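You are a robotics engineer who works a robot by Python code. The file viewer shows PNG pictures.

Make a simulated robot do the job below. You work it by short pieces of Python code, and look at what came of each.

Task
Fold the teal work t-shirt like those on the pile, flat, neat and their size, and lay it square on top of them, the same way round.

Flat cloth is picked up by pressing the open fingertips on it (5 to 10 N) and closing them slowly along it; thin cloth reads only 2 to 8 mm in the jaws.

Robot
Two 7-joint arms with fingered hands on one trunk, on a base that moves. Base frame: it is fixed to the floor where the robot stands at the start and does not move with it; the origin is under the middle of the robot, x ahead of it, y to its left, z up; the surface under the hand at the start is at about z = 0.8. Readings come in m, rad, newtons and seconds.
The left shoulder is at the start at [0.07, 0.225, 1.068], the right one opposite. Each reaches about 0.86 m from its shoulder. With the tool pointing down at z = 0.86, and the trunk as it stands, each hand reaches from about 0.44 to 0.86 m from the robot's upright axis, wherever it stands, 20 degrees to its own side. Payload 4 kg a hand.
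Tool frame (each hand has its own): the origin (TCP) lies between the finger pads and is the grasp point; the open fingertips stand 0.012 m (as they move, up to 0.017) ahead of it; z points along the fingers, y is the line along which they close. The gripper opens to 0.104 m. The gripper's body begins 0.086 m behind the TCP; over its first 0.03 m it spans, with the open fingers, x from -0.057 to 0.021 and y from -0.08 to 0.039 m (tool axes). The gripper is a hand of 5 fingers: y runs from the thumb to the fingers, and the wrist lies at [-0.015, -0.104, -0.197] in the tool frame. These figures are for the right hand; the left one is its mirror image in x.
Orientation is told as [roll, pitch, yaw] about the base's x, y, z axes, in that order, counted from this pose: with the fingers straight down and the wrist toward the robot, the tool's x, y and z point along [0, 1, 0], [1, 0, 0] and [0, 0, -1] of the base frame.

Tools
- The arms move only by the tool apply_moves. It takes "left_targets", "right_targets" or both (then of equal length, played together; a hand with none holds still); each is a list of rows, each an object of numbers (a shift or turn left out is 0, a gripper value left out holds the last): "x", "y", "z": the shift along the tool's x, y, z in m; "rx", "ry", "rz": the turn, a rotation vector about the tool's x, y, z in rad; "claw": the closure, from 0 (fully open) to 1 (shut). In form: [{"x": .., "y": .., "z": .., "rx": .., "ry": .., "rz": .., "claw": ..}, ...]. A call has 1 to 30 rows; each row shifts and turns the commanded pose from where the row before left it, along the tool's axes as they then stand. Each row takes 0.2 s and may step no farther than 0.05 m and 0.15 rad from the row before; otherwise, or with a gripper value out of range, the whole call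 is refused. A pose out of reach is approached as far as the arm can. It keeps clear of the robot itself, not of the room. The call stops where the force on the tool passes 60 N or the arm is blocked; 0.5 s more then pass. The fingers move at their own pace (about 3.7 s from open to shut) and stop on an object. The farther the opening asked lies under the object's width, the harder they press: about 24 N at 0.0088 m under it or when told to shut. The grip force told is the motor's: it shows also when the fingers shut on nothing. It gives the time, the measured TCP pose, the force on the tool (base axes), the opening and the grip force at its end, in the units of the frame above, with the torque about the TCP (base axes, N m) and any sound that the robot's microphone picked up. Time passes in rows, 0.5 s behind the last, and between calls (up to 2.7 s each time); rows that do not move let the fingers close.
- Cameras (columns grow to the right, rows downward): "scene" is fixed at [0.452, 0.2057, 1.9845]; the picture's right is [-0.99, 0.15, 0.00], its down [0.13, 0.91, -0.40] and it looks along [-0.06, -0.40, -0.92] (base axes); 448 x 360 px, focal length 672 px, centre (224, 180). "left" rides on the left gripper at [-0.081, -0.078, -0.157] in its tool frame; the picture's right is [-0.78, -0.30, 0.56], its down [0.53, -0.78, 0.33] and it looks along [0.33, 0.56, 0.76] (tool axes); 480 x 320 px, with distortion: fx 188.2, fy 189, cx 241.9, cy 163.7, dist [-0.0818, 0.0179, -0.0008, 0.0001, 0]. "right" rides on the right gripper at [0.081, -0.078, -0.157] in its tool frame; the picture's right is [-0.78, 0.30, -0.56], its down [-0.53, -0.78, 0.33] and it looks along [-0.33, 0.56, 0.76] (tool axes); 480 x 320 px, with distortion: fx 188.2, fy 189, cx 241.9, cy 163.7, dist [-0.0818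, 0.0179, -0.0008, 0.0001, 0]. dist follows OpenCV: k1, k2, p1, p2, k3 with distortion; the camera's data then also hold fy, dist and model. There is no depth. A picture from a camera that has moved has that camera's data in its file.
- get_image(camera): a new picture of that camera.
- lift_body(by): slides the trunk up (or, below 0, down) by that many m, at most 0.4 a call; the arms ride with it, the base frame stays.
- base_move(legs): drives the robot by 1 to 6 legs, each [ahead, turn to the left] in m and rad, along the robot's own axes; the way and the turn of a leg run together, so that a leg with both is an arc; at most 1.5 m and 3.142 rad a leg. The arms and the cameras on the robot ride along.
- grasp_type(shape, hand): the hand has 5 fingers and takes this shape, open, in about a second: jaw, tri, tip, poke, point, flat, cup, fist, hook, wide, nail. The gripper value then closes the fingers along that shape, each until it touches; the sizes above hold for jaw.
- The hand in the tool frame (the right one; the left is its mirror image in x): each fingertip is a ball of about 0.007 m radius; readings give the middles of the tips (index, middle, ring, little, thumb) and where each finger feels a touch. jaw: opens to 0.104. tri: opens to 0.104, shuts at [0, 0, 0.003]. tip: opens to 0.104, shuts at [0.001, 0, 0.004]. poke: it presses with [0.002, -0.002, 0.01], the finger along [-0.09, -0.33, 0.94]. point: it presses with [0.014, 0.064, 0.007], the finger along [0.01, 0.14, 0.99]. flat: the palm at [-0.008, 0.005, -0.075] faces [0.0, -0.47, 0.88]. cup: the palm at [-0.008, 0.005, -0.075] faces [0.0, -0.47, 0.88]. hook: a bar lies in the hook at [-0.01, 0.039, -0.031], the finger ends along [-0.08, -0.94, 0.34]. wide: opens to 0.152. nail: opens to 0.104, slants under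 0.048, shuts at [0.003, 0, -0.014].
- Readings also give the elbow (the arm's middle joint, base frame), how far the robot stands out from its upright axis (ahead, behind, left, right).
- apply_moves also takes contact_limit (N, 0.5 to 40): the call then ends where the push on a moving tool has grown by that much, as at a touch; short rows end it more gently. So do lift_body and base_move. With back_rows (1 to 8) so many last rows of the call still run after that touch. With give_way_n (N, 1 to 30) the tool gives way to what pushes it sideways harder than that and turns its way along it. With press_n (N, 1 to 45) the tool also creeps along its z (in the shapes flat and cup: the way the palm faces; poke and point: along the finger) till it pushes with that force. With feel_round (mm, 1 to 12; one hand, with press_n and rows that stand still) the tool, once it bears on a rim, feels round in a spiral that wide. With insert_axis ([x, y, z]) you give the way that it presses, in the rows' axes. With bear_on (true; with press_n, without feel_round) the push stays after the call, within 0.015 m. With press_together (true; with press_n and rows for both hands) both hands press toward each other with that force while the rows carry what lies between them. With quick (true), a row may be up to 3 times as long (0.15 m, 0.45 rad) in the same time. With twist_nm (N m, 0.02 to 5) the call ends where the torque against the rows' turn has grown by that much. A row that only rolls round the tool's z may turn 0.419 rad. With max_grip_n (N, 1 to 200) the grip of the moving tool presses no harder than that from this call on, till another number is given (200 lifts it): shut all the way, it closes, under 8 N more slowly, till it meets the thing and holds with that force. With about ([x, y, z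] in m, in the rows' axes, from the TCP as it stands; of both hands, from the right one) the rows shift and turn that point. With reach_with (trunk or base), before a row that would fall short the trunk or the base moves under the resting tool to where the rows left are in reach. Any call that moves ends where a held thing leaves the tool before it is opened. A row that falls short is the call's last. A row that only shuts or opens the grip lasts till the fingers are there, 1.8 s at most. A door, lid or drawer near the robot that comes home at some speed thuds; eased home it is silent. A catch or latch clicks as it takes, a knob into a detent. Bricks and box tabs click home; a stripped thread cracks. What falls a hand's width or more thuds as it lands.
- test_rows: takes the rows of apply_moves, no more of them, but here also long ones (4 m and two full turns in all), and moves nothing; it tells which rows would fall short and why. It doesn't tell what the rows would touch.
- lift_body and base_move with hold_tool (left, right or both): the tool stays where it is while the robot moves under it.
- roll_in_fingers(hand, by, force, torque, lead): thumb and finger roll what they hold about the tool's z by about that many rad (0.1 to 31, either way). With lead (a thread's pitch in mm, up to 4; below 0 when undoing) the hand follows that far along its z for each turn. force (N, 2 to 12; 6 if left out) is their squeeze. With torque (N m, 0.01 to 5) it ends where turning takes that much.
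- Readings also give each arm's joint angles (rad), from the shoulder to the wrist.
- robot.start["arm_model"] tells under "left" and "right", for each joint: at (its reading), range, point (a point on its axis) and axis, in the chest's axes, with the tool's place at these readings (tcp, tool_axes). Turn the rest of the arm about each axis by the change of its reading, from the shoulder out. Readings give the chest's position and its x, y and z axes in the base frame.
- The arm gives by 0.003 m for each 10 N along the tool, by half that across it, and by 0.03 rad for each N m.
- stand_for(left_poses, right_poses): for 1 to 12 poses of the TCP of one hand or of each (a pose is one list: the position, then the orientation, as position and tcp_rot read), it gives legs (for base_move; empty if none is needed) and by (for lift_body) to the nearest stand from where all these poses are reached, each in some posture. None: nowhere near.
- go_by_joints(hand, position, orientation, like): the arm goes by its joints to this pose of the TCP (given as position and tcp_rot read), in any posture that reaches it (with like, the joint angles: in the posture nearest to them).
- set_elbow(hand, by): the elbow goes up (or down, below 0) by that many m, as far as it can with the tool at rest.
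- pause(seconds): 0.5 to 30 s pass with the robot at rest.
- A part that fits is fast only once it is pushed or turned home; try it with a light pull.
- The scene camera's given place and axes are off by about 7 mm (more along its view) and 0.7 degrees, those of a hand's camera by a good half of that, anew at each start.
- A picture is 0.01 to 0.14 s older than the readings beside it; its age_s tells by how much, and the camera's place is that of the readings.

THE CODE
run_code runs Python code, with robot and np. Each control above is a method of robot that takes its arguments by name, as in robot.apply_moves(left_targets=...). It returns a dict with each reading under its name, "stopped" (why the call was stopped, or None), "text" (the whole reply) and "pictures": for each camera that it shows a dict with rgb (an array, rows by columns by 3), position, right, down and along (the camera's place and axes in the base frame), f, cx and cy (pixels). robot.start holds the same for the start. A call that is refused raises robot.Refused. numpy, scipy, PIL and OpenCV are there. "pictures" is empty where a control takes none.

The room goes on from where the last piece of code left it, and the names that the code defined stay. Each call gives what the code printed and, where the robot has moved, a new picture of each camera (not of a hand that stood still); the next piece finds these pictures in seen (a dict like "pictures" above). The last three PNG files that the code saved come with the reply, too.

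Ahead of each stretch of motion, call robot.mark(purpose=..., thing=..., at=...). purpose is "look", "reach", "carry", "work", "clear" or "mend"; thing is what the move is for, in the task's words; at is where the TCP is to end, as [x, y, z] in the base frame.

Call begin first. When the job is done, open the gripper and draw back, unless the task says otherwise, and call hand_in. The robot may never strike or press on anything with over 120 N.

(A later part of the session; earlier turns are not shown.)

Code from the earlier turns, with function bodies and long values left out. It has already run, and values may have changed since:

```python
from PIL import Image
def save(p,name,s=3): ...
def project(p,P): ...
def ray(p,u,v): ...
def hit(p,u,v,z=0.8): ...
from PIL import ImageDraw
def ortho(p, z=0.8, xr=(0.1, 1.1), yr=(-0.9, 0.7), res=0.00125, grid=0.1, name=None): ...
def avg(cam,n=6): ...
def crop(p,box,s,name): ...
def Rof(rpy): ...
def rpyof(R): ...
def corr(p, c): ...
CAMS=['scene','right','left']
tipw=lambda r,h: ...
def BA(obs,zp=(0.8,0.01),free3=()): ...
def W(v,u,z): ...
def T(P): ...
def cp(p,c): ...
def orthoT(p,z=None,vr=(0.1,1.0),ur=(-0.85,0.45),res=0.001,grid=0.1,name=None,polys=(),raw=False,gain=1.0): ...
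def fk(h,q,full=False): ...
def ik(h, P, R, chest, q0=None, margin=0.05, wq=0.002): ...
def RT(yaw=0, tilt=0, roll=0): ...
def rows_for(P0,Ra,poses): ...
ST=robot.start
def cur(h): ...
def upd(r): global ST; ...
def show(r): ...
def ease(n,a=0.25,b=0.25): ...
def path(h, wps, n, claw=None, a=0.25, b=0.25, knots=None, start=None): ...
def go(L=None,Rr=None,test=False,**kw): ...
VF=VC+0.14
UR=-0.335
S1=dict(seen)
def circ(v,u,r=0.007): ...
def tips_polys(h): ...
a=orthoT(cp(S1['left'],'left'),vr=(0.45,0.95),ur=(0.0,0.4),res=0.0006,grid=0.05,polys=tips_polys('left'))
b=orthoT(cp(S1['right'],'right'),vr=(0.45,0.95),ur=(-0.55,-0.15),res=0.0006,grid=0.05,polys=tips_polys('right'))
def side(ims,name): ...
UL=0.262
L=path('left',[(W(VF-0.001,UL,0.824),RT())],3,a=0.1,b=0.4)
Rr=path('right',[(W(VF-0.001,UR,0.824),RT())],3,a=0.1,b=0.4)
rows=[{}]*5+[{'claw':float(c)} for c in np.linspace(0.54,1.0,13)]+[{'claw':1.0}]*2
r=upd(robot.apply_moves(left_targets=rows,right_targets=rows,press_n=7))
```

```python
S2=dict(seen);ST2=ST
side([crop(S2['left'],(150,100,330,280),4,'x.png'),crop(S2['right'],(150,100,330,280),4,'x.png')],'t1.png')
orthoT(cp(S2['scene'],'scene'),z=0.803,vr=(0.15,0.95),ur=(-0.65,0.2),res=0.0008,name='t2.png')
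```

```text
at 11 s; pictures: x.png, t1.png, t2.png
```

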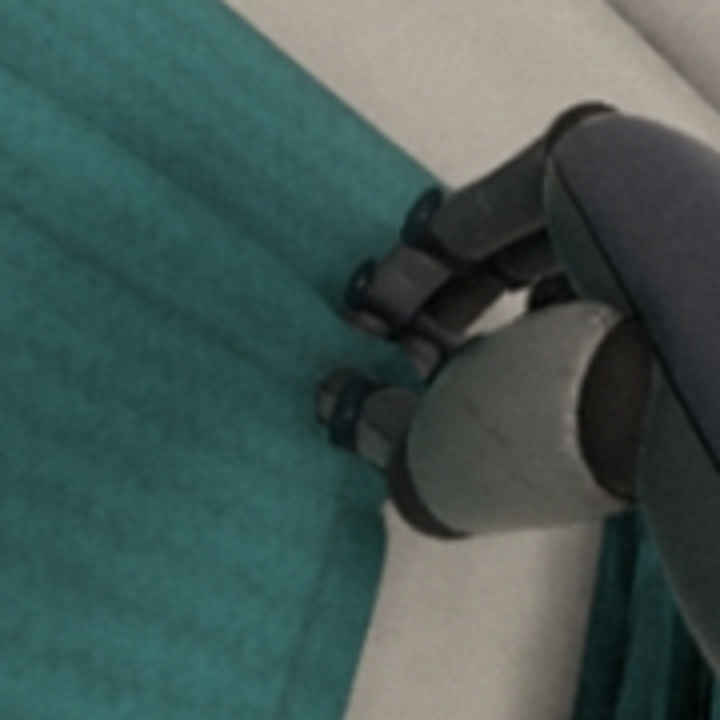

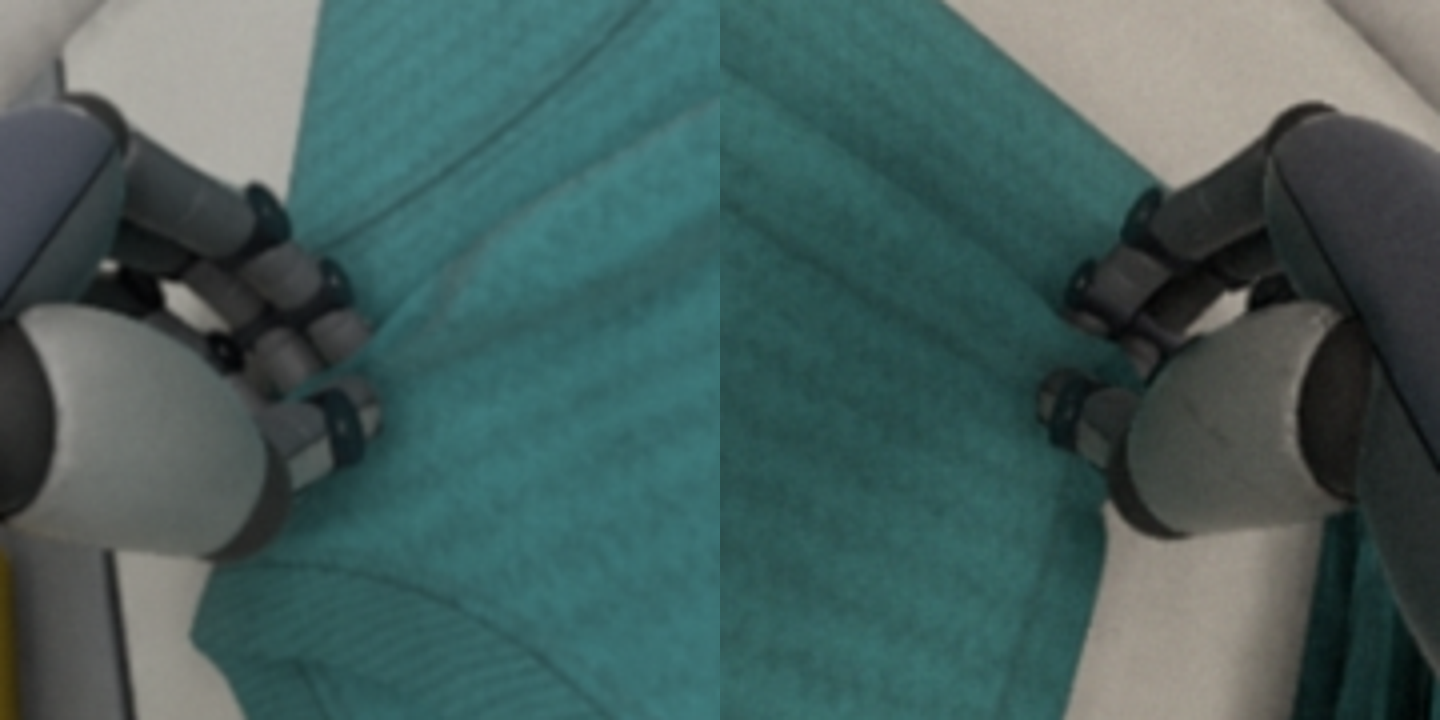

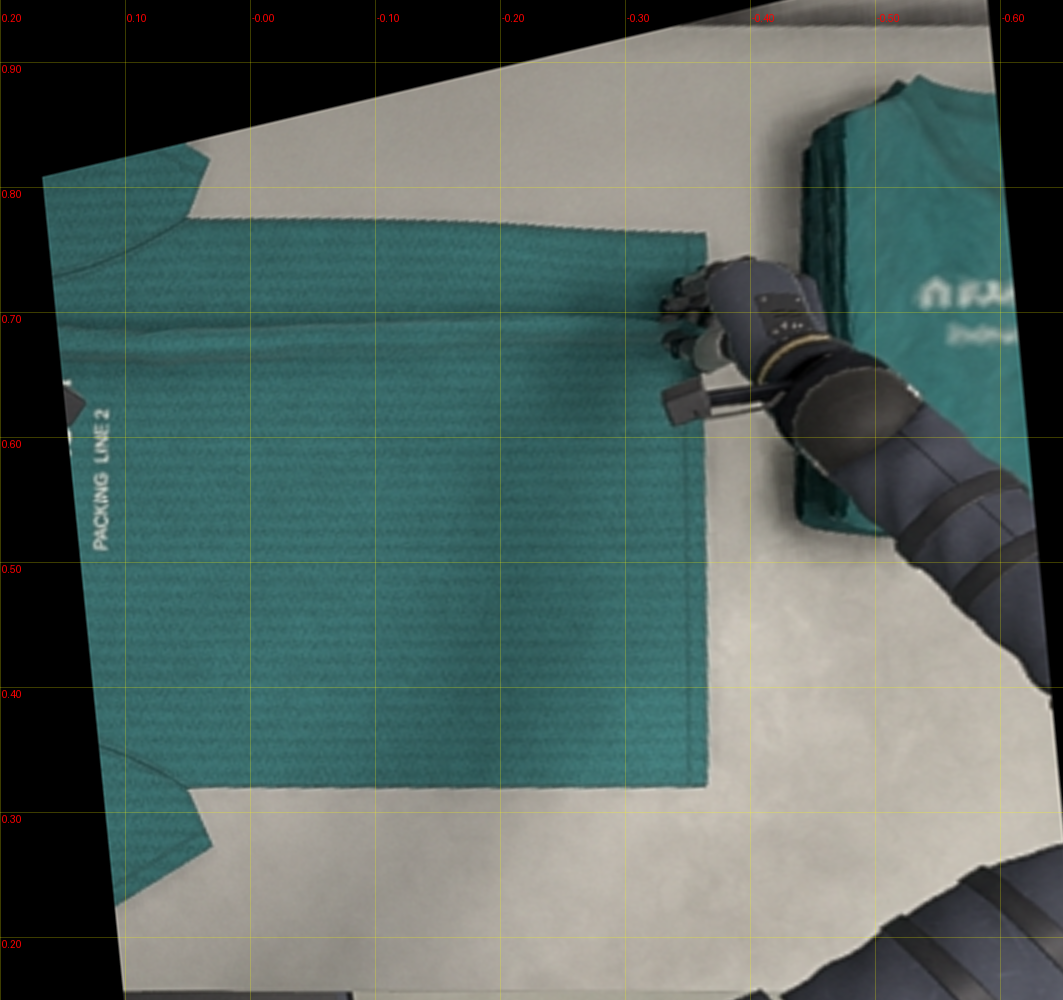

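```python
robot.mark(purpose='work',thing='teal work t-shirt: fold far side and sleeve under',at=W(0.72,UR,0.825).tolist())
L=path('left',[(W(0.672,UL,0.84),RT()),(W(0.605,UL+0.002,0.92),RT())],9,a=0.4,b=0.2)
Rr=path('right',[(W(0.672,UR,0.84),RT()),(W(0.605,UR-0.001,0.92),RT())],9,a=0.4,b=0.2)
r=go(L,Rr)
```

```text
stopped None t 13.6 chest [0.0002, -0.0002, 1.0675]
left vuz [0.6065 0.2634 0.9152] rpy [ -0.1   0.3 -14.2] F [-0.8  0.8 -0.1] w 0.0059 g 23.9 q [1.602, 0.571, -1.478, 1.511, 1.168, -1.194, 0.756]
right vuz [ 0.6059 -0.3365  0.9153] rpy [  0.    0.5 -13.9] F [-3.   1.3 -1.6] w 0.0041 g 24.4 q [-0.154, 1.934, 0.019, 1.874, 1.443, -0.817, 0.757]
at 14 s; pictures: scene, right, left
```

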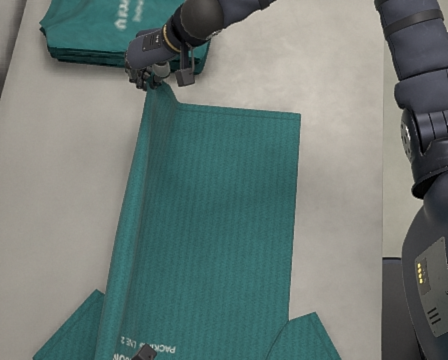

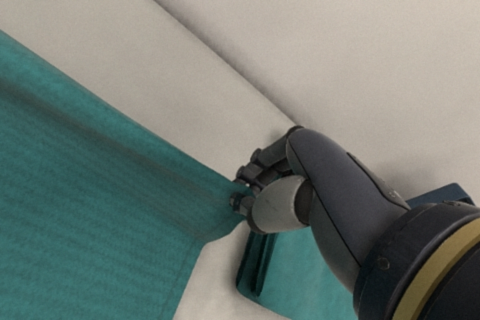

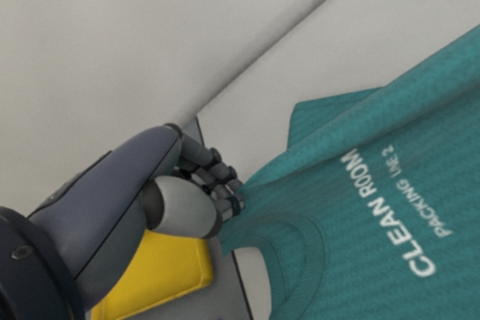

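```python
L=path('left',[(W(0.435,UL+0.003,1.09),RT())],14,a=0.25,b=0.35)
Rr=path('right',[(W(0.435,UR-0.002,1.09),RT())],14,a=0.25,b=0.35)
go(L,Rr,test=True)
r=go(L,Rr)
```

```text
every row is in reach
left 
left_targets max step 0.025 0.001
right_targets max step 0.0249 0.001
stopped None t 17.2 chest [0.0003, -0.0002, 1.0679]
left vuz [0.4353 0.2637 1.0903] rpy [  0.4   0.2 -13.7] F [ 0.7  1.  -3. ] w 0.0059 g 23.7 q [1.922, 0.819, -1.257, 1.965, 1.497, -1.618, 0.916]
right vuz [ 0.4352 -0.3354  1.0899] rpy [ -0.2   0.1 -14. ] F [-0.8  0.3 -1.9] w 0.0041 g 24.1 q [0.794, 2.243, -0.328, 2.161, 1.946, -1.185, 0.555]
at 17 s; pictures: scene, right, left
```

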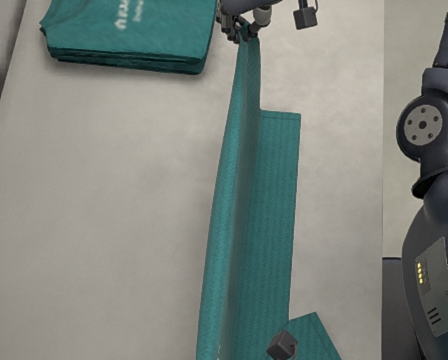

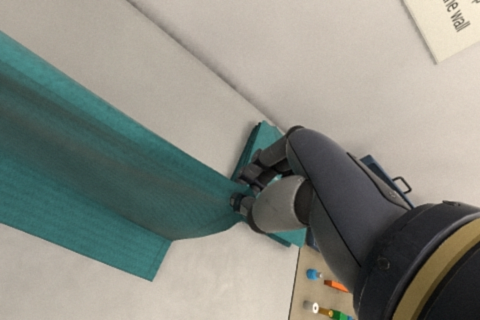

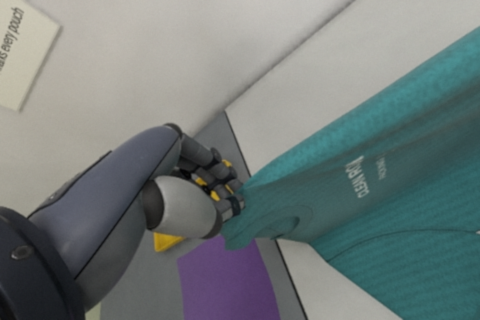

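```python
S3={c:avg(c,4) for c in CAMS};ST3=ST
def draw(p,lines,s=3,name=None,box=None):
    im=Image.fromarray(p['rgb']).resize((p['rgb'].shape[1]*s,p['rgb'].shape[0]*s),Image.BICUBIC);d=ImageDraw.Draw(im,'RGBA')
    for ln,col in lines:
        ln=np.asarray(ln,float);pts=np.concatenate([np.linspace(ln[i],ln[i+1],20) for i in range(len(ln)-1)])
        uv=project(p,W(pts[:,0],pts[:,1],pts[:,2]))*s
        for i in range(len(uv)-1):
            if np.abs(uv[i:i+2]).max()<5000: d.line([tuple(uv[i]),tuple(uv[i+1])],fill=col)
    if box: im=im.crop([b*s for b in box])
    if name: im.save(name)
    return im
ln=[([(0.438,UL,1.088),(0.438,UR,1.088)],(255,0,255,200)),([(0.438,UL,1.058),(0.438,UR,1.058)],(255,255,0,200)),([(0.438,UL,0.803),(0.438,UR,0.803)],(255,0,0,200))]
for c in CAMS: draw(cp(S3[c],c),ln,name=f'{c}.png')
```

```text
at 18 s; pictures: scene.png, right.png, left.png
```

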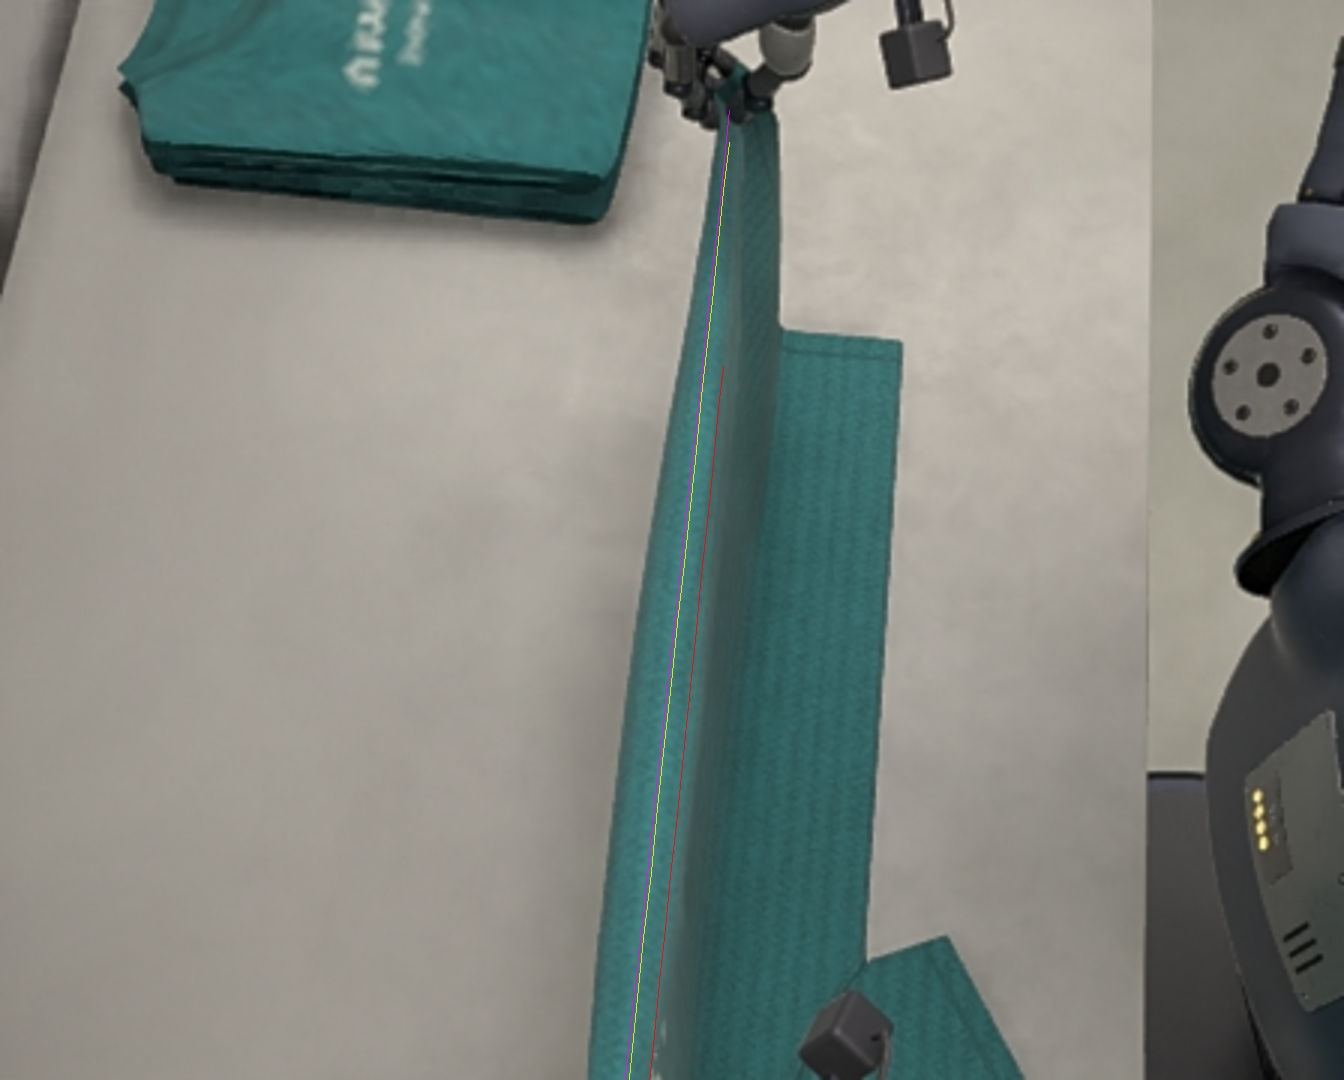

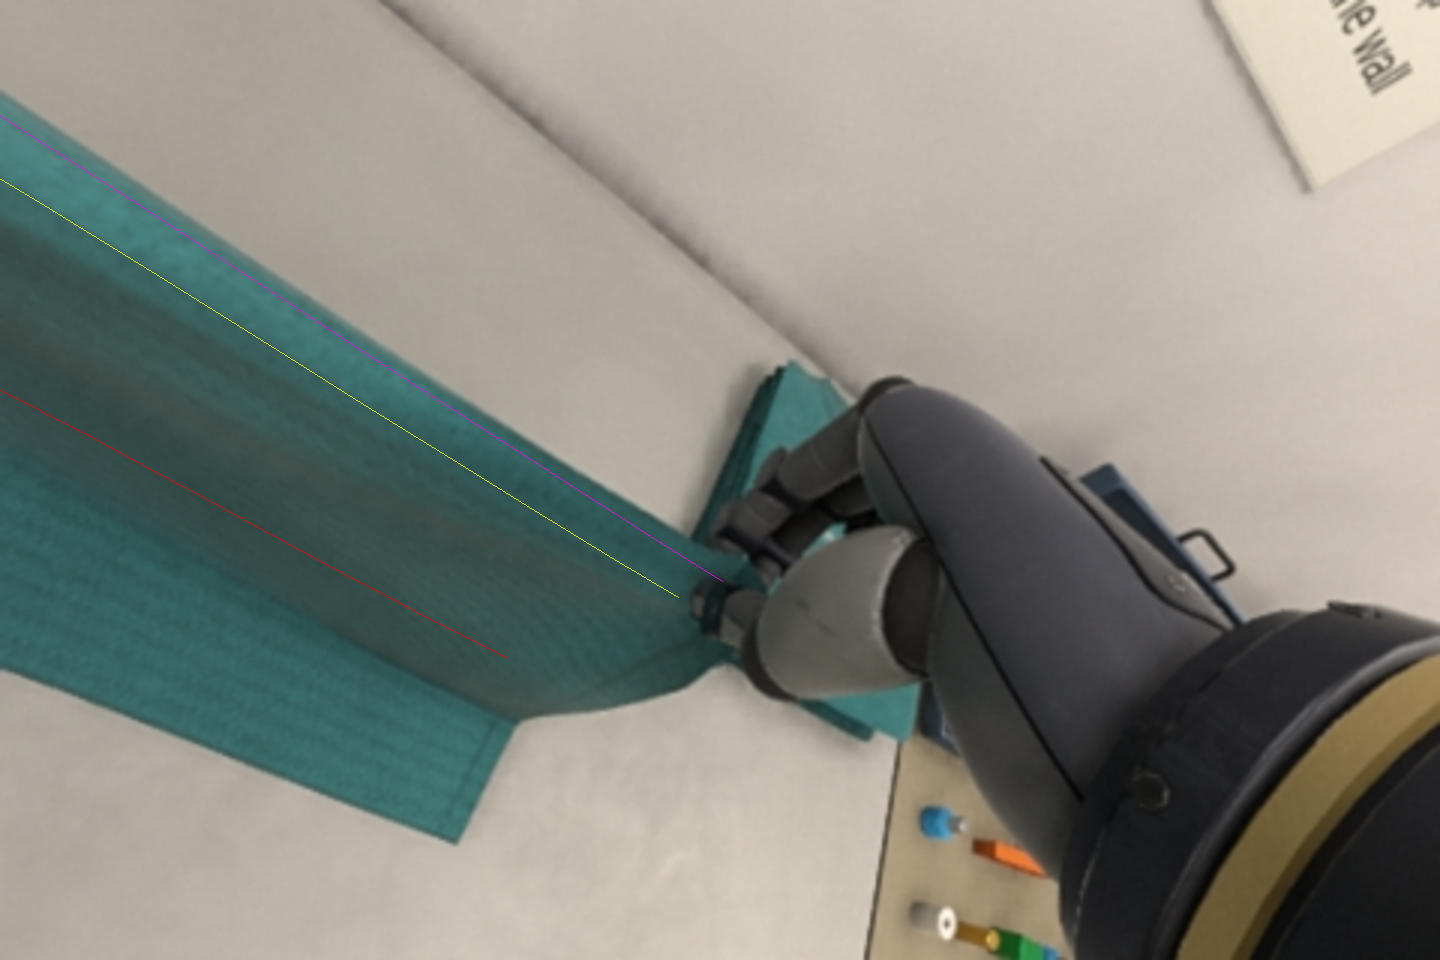

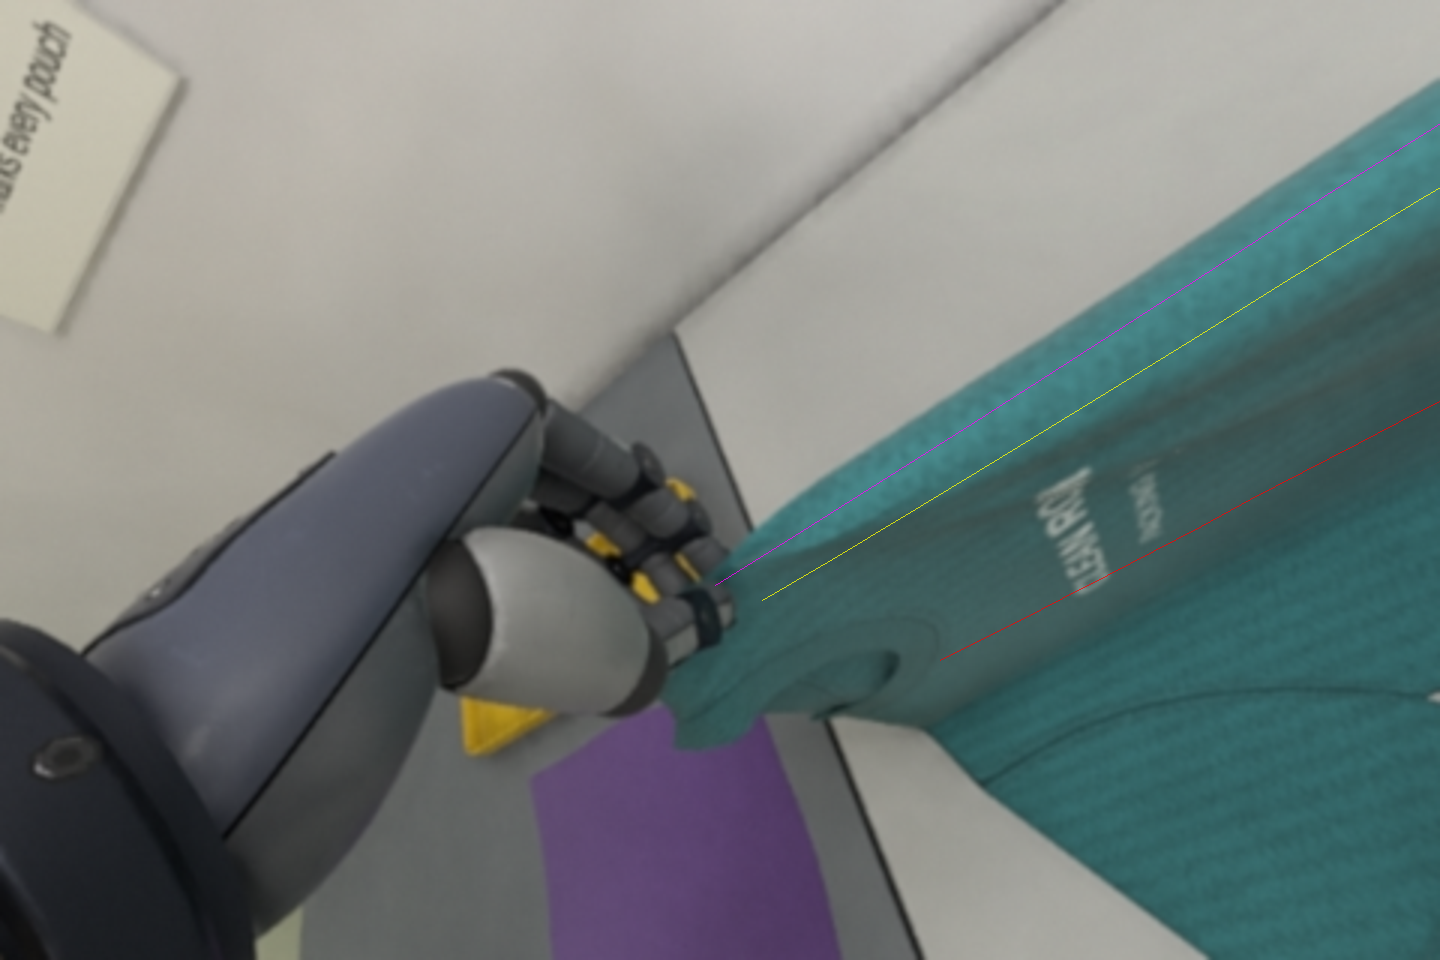

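```python
wp=[(0.475,1.035),(0.60,0.938),(0.695,0.858),(0.728,0.828)]
L=path('left',[(W(v,UL+0.002,z),RT()) for v,z in wp],26,a=0.15,b=0.25)
Rr=path('right',[(W(v,UR-0.001,z),RT()) for v,z in wp],26,a=0.15,b=0.25)
t=go(L,Rr,test=True)
if 'every row is in reach' in t['text']: r=go(L,Rr)
```

```text
every row is in reach
left 
left_targets max step 0.0194 0.003
right_targets max step 0.0193 0.001
stopped None t 24.1 chest [0.0002, -0.0003, 1.0696]
left vuz [0.7285 0.263  0.8288] rpy [  0.   -0.2 -13.8] F [-1.2 -1.   0. ] w 0.0059 g 24.7 q [1.459, 0.175, -1.457, 0.726, 1.201, -0.934, 0.382]
right vuz [ 0.7281 -0.3373  0.8279] rpy [ -0.1  -0.1 -14. ] F [-3. -0. -1.] w 0.0041 g 23.9 q [-0.972, 2.18, 0.426, 1.351, 1.688, -0.482, 0.606]
at 24 s; pictures: scene, right, left
```

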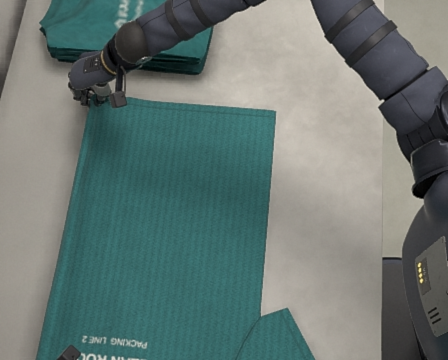

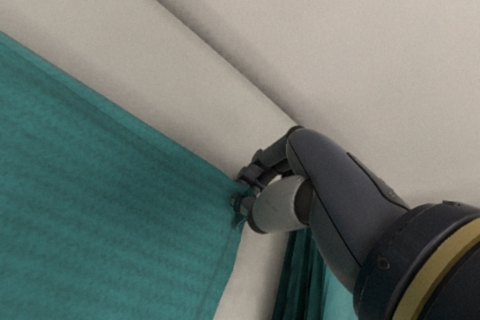

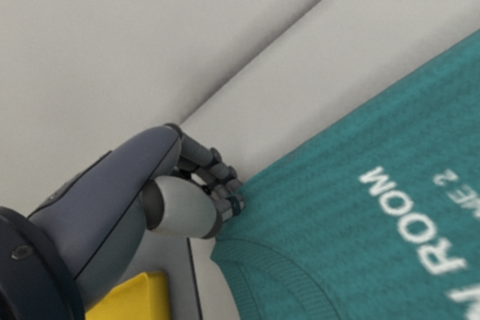

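```python
S4={c:avg(c,3) for c in CAMS};ST4=ST
ZT=0.805
orthoT(cp(S4['scene'],'scene'),vr=(0.15,0.95),ur=(-0.65,0.2),res=0.0008,name='t2.png',gain=1.3)
save(S4['left'],'l.png');save(S4['right'],'r.png')
```

```text
at 24 s; pictures: t2.png, l.png, r.png
```

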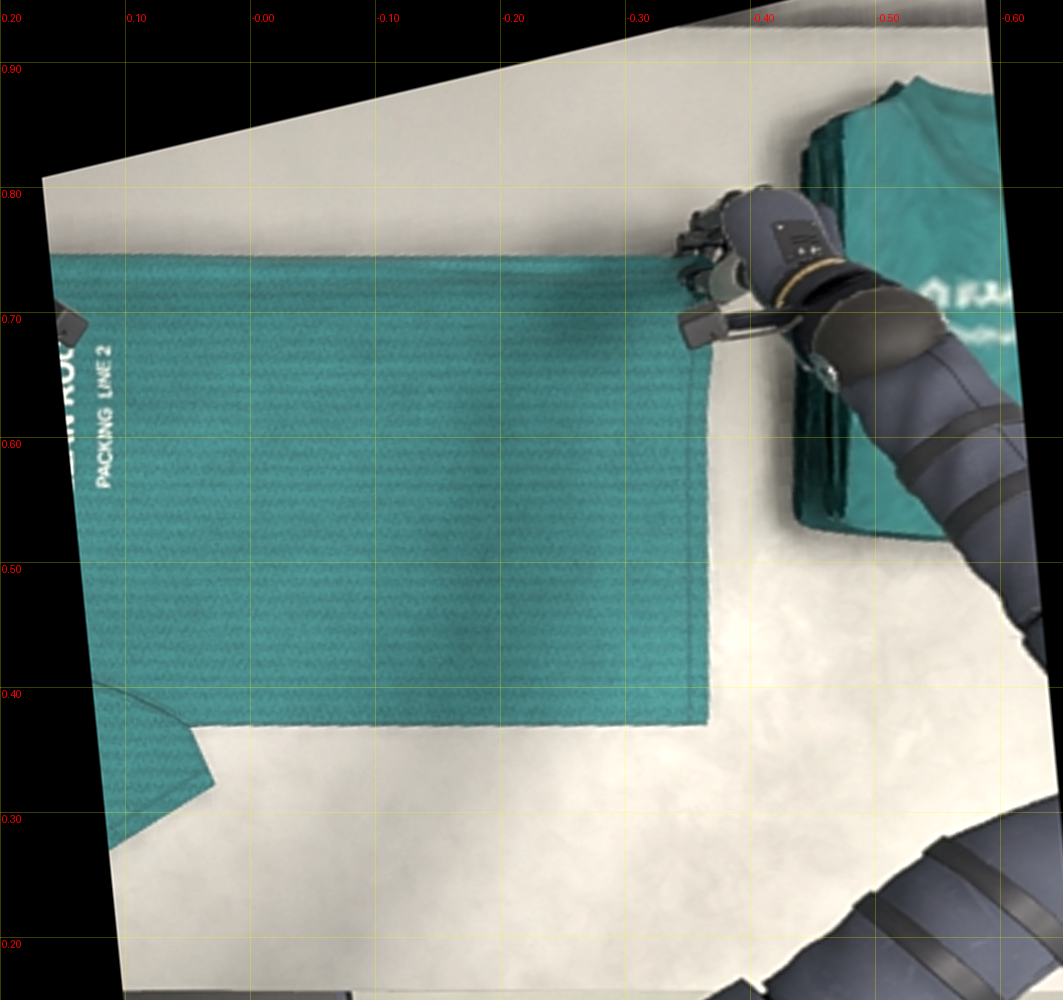

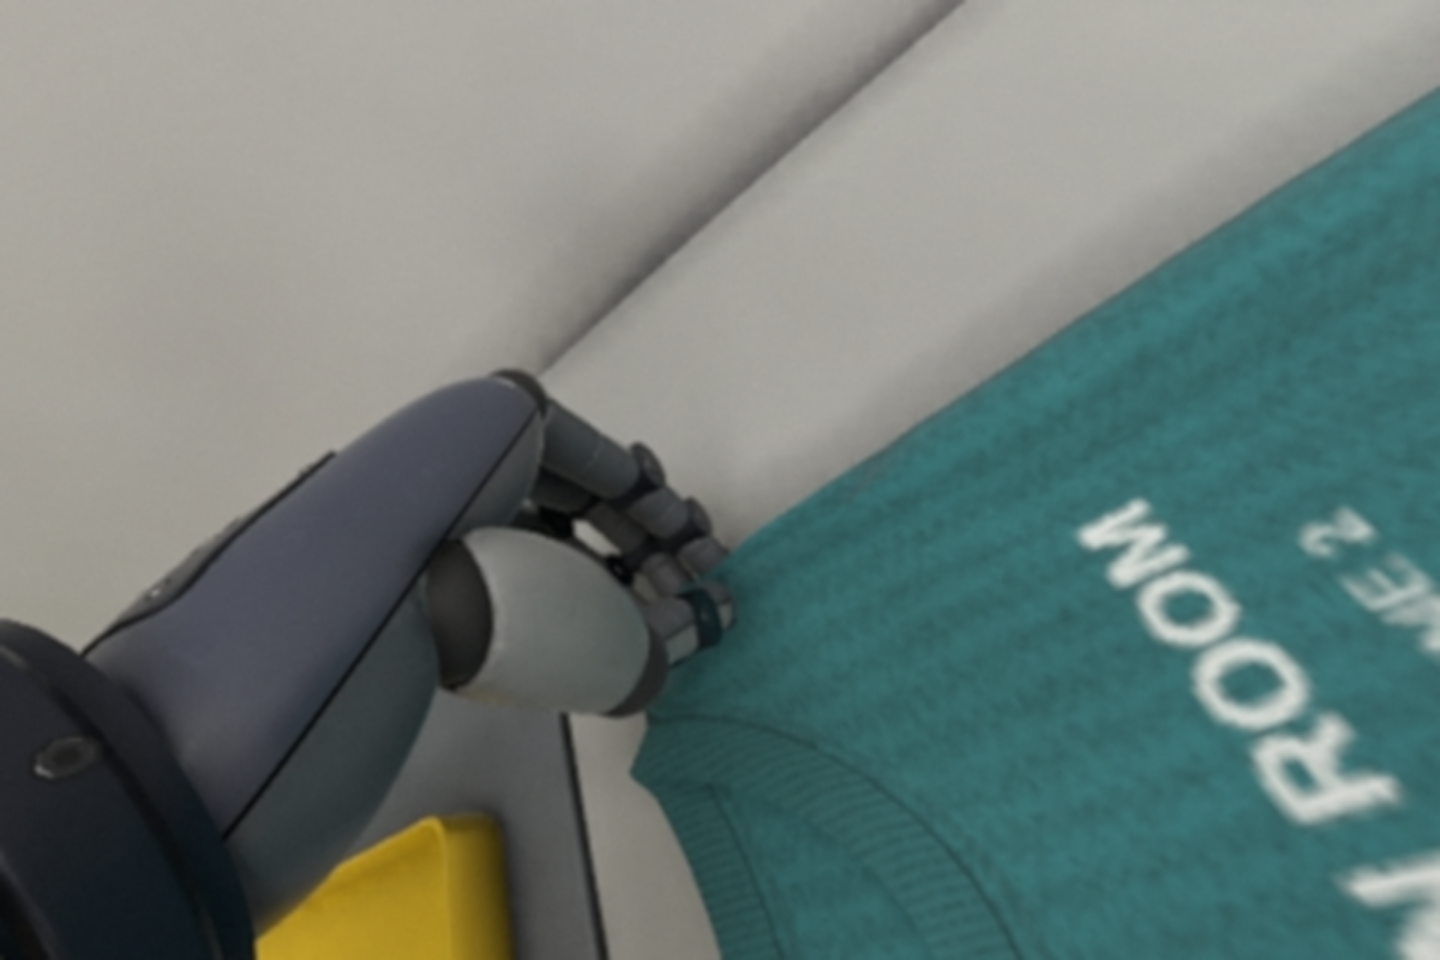

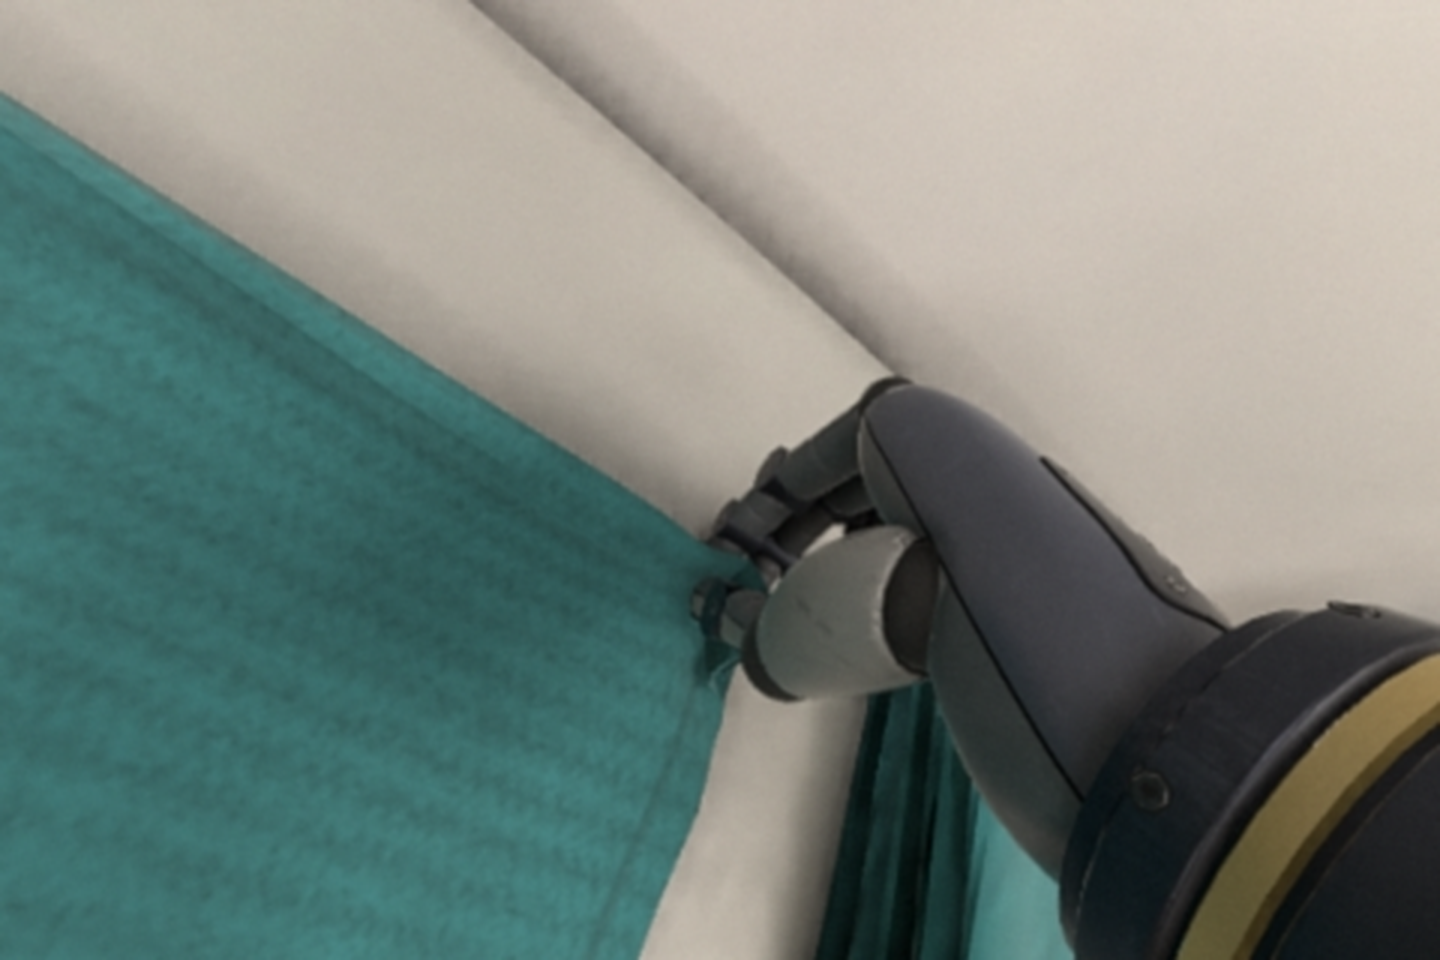

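```python
robot.mark(purpose='clear',thing='teal work t-shirt, far fold',at=W(0.735,UR,0.87).tolist())
cl=[0.88,0.8,0.72,0.65,0.58,0.52,0.5,0.5]
def rel(h,u):
    P,Ra=cur(h);v0,_,z0=T(P)
    dv=[0,0.002,0.004,0.006,0.008,0.009,0.009,0.007];dz=[0,0,0.001,0.003,0.008,0.017,0.029,0.042]
    return [(W(v0+a,u,z0+b),RT(),c) for a,b,c in zip(dv,dz,cl)]
r=go(rel('left',UL+0.001),rel('right',UR-0.002))
S5a=r['pictures']
robot.mark(purpose='reach',thing='teal work t-shirt, near fold line at shoulder and hem',at=W(0.475,UR,0.815).tolist())
wp=[(0.68,0.888),(0.53,0.885),(0.476,0.852)]
L=path('left',[(W(v,UL,z),RT()) for v,z in wp],11,a=0.2,b=0.35)
Rr=path('right',[(W(v,UR,z),RT()) for v,z in wp],11,a=0.2,b=0.35)
t=go(L,Rr,test=True)
if 'every row is in reach' in t['text']: r=go(L,Rr)
```

```text
stopped None t 26.2 chest [0.0, -0.0002, 1.0696]
left vuz [0.7354 0.2635 0.8713] rpy [  0.   -0.3 -14.3] F [-0.3  1.2 -1.8] w 0.0503 g 0.0 q [1.517, 0.143, -1.412, 0.663, 1.232, -0.997, 0.312]
right vuz [ 0.7352 -0.3375  0.8709] rpy [ -0.1  -0.2 -14. ] F [-0.7  2.  -1.1] w 0.0503 g 0.1 q [-0.909, 2.175, 0.469, 1.325, 1.754, -0.583, 0.517]
every row is in reach
left 
left_targets max step 0.0351 0.004
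right_targets max step 0.0351 0.002
stopped None t 28.8 chest [0.0002, -0.0002, 1.0676]
left vuz [0.4762 0.2613 0.8527] rpy [  0.    0.2 -13.8] F [-0.   1.3  1. ] w 0.0507 g 0.1 q [1.491, 0.855, -1.532, 2.07, 0.962, -1.232, 1.068]
right vuz [ 0.4756 -0.334   0.8523] rpy [  0.1   0.4 -14.1] F [-0.4  1.1 -1.2] w 0.0503 g 0.0 q [0.405, 2.073, -0.785, 2.327, 1.021, -0.618, 1.162]
at 29 s; pictures: scene, right, left
```

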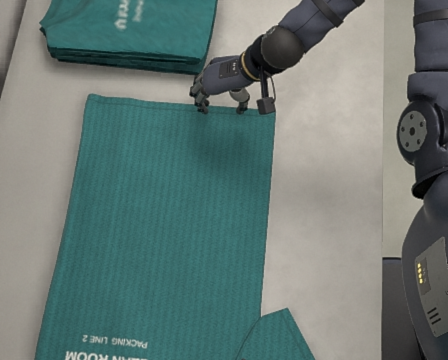

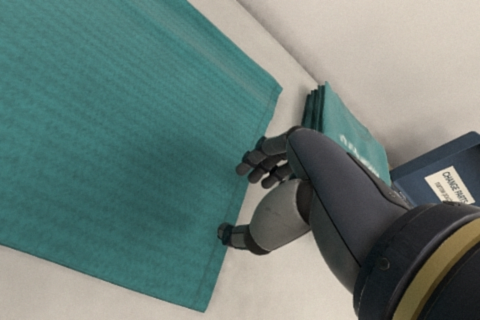

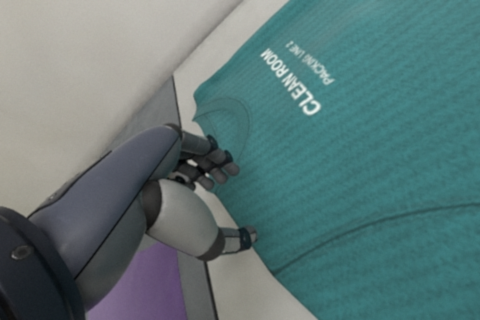

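```python
S5={c:avg(c,4) for c in CAMS};ST5=ST
orthoT(cp(S5['scene'],'scene'),z=0.808,vr=(0.25,0.95),ur=(-0.65,0.2),res=0.0007,grid=0.05,name='t2.png',gain=1.2)
a=orthoT(cp(S5['left'],'left'),z=0.805,vr=(0.3,0.85),ur=(-0.05,0.4),res=0.0006,grid=0.05,polys=tips_polys('left'))
b=orthoT(cp(S5['right'],'right'),z=0.805,vr=(0.3,0.85),ur=(-0.55,-0.1),res=0.0006,grid=0.05,polys=tips_polys('right'))
side([a,b],'t1.png')
ims=[orthoT(cp(s['right'],'right'),z=0.853,vr=(0.45,0.95),ur=(-0.8,-0.38),res=0.0008,grid=0.05) for s in (S3,S5)]+[orthoT(cp(S3['scene'],'scene'),z=0.853,vr=(0.45,0.95),ur=(-0.8,-0.38),res=0.0008,grid=0.05)]
side(ims,'t3.png')
```

```text
at 29 s; pictures: t2.png, t1.png, t3.png
```

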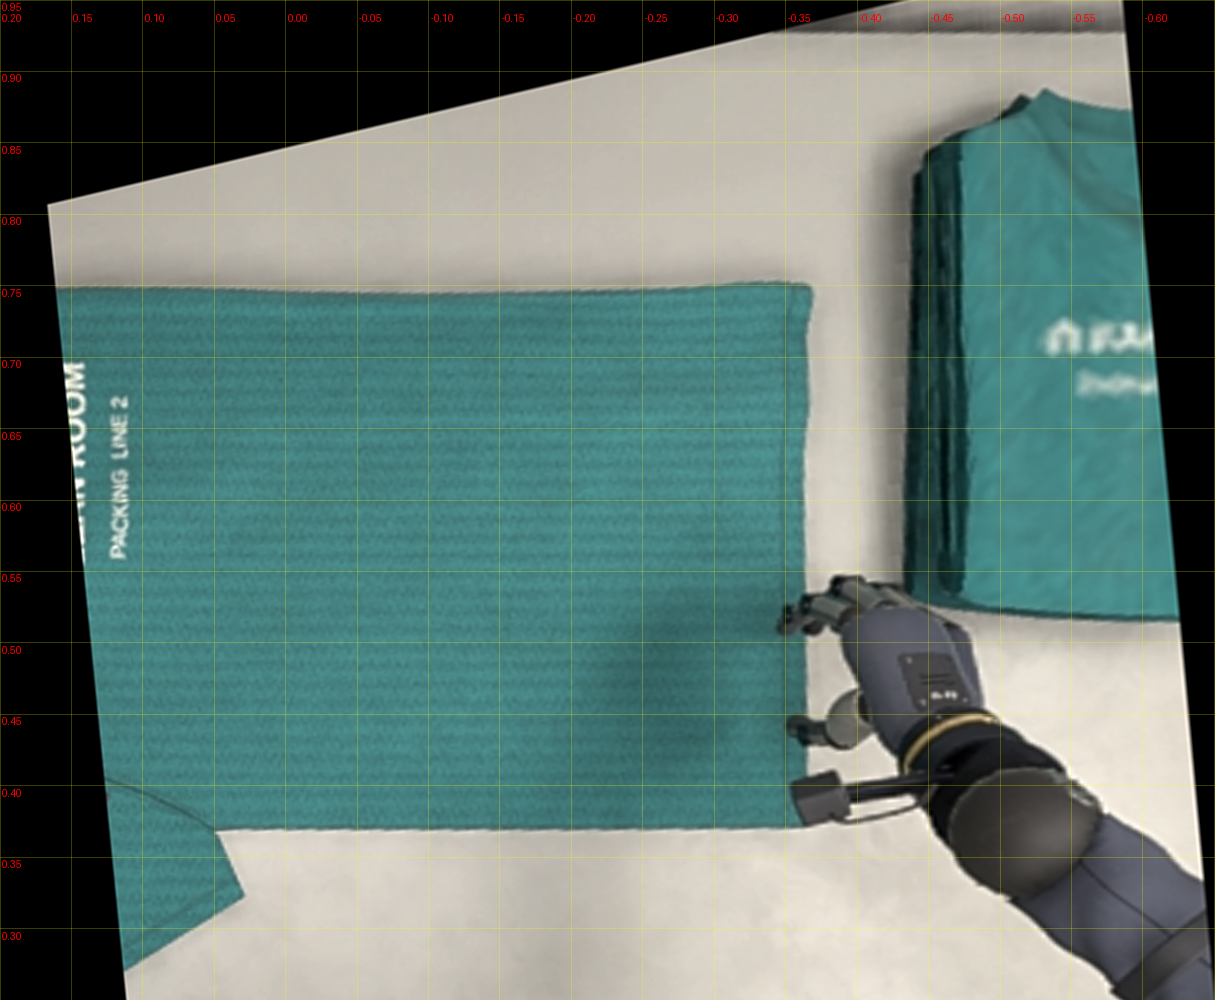

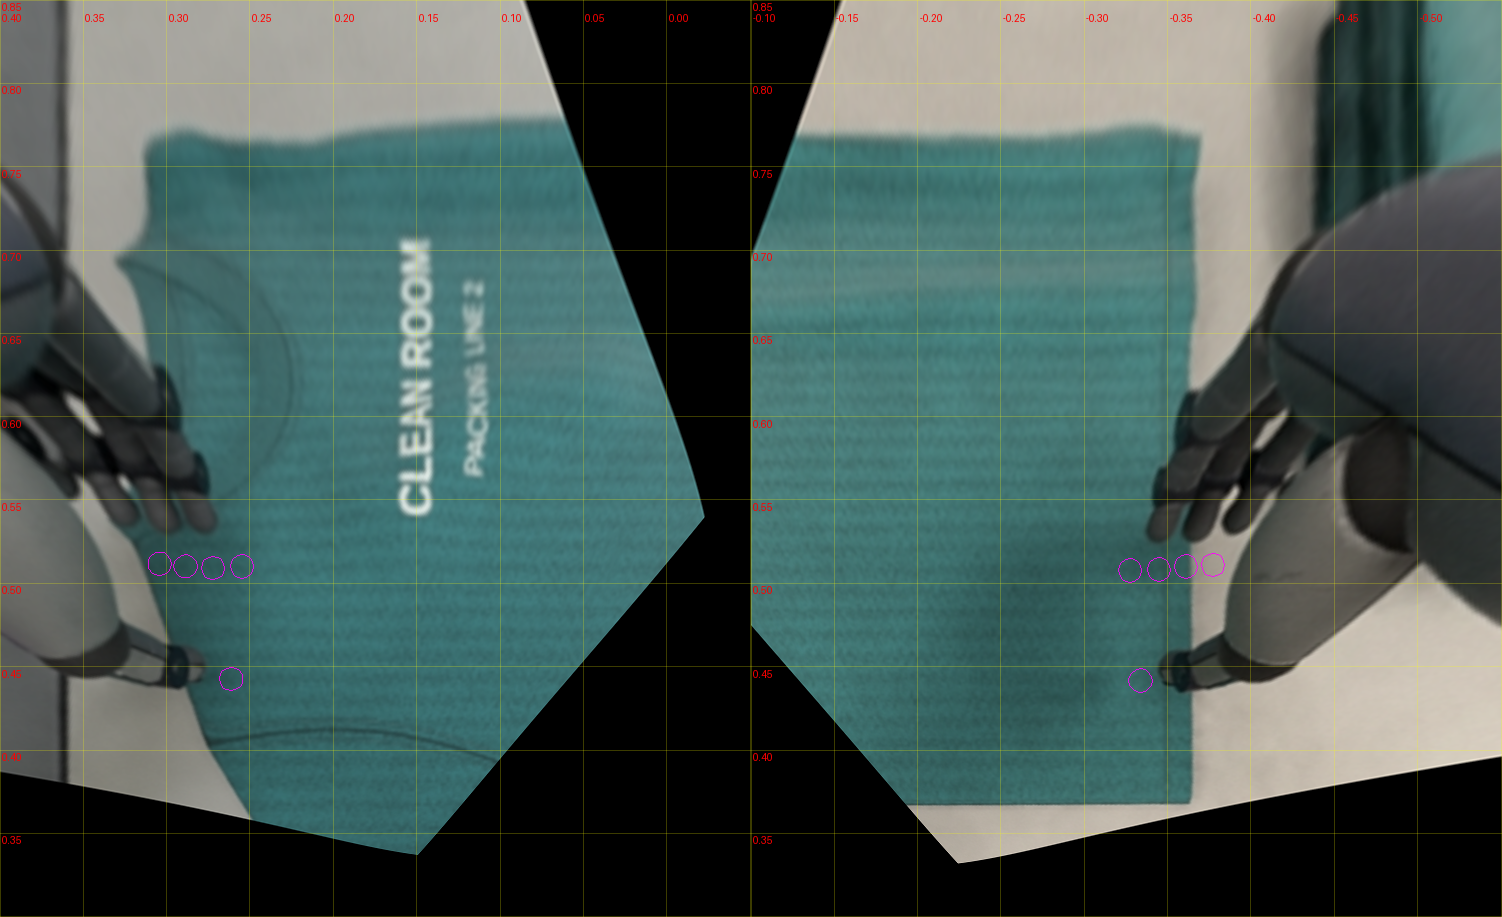

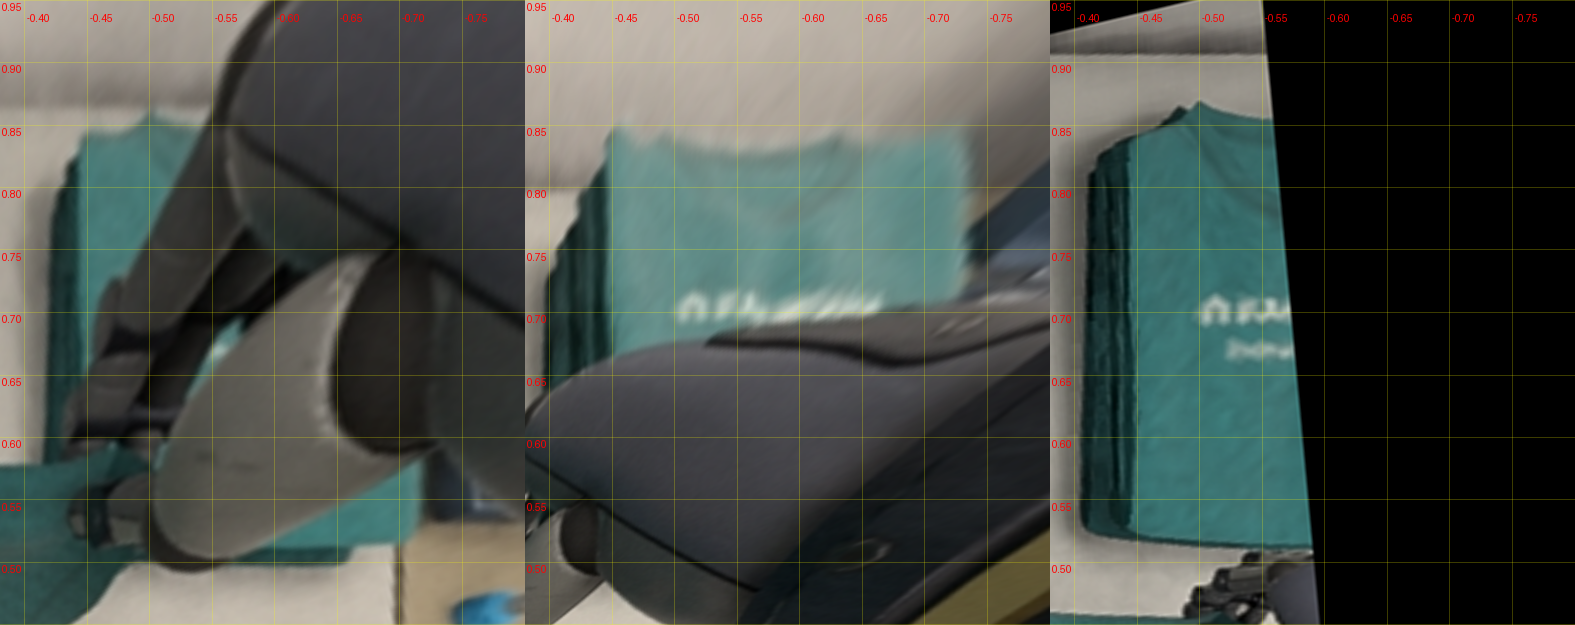

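```python
VN=0.466;UL=0.265;UR=-0.336
L=path('left',[(W(VN,UL,0.818),RT())],4,a=0.1,b=0.5);Rr=path('right',[(W(VN,UR,0.818),RT())],4,a=0.1,b=0.5)
r=go(L,Rr)
rows=[{}]*8+[{'claw':float(c)} for c in np.linspace(0.54,1.0,13)]+[{'claw':1.0}]*2
r=upd(robot.apply_moves(left_targets=rows,right_targets=rows,press_n=7));show(r);print(r['left_fingertips'],r['right_fingertips'])
```

```text
stopped None t 29.9 chest [0.0001, -0.0002, 1.0676]
left vuz [0.466  0.2646 0.8176] rpy [  0.    0.3 -13.8] F [0.5 1.  1.2] w 0.0507 g 0.0 q [1.414, 0.881, -1.56, 2.093, 0.866, -1.189, 1.1]
right vuz [ 0.4661 -0.3353  0.8176] rpy [  0.1   0.  -14. ] F [-2.   1.8 -0.4] w 0.0503 g 0.1 q [0.445, 2.005, -0.925, 2.342, 0.805, -0.621, 1.283]
stopped None t 38.6 chest [-0.0011, 0.0001, 1.0676]
left vuz [0.4661 0.2651 0.813 ] rpy [ -0.1  -0.4 -14.3] F [-0.6  1.4  8.2] w 0.0048 g 24.4 q [1.395, 0.885, -1.56, 2.093, 0.843, -1.169, 1.096]
right vuz [ 0.4667 -0.3359  0.8126] rpy [  0.1  -0.5 -14.1] F [-0.8 -1.9  7.6] w 0.003 g 23.9 q [0.45, 1.986, -0.946, 2.335, 0.766, -0.623, 1.304]
[[-0.0068, 0.0108, 0.0038], [0.0104, 0.0102, 0.0044], [0.0282, 0.0055, 0.0005], [0.0431, 0.0077, -0.0121], [-0.002, -0.0059, 0.0027]] [[0.0099, 0.0051, 0.0044], [-0.0114, 0.0061, 0.0026], [-0.0271, 0.004, -0.0001], [-0.0433, 0.006, -0.0119], [0.0021, -0.0063, 0.001]]
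at 39 s; pictures: scene, right, left
```

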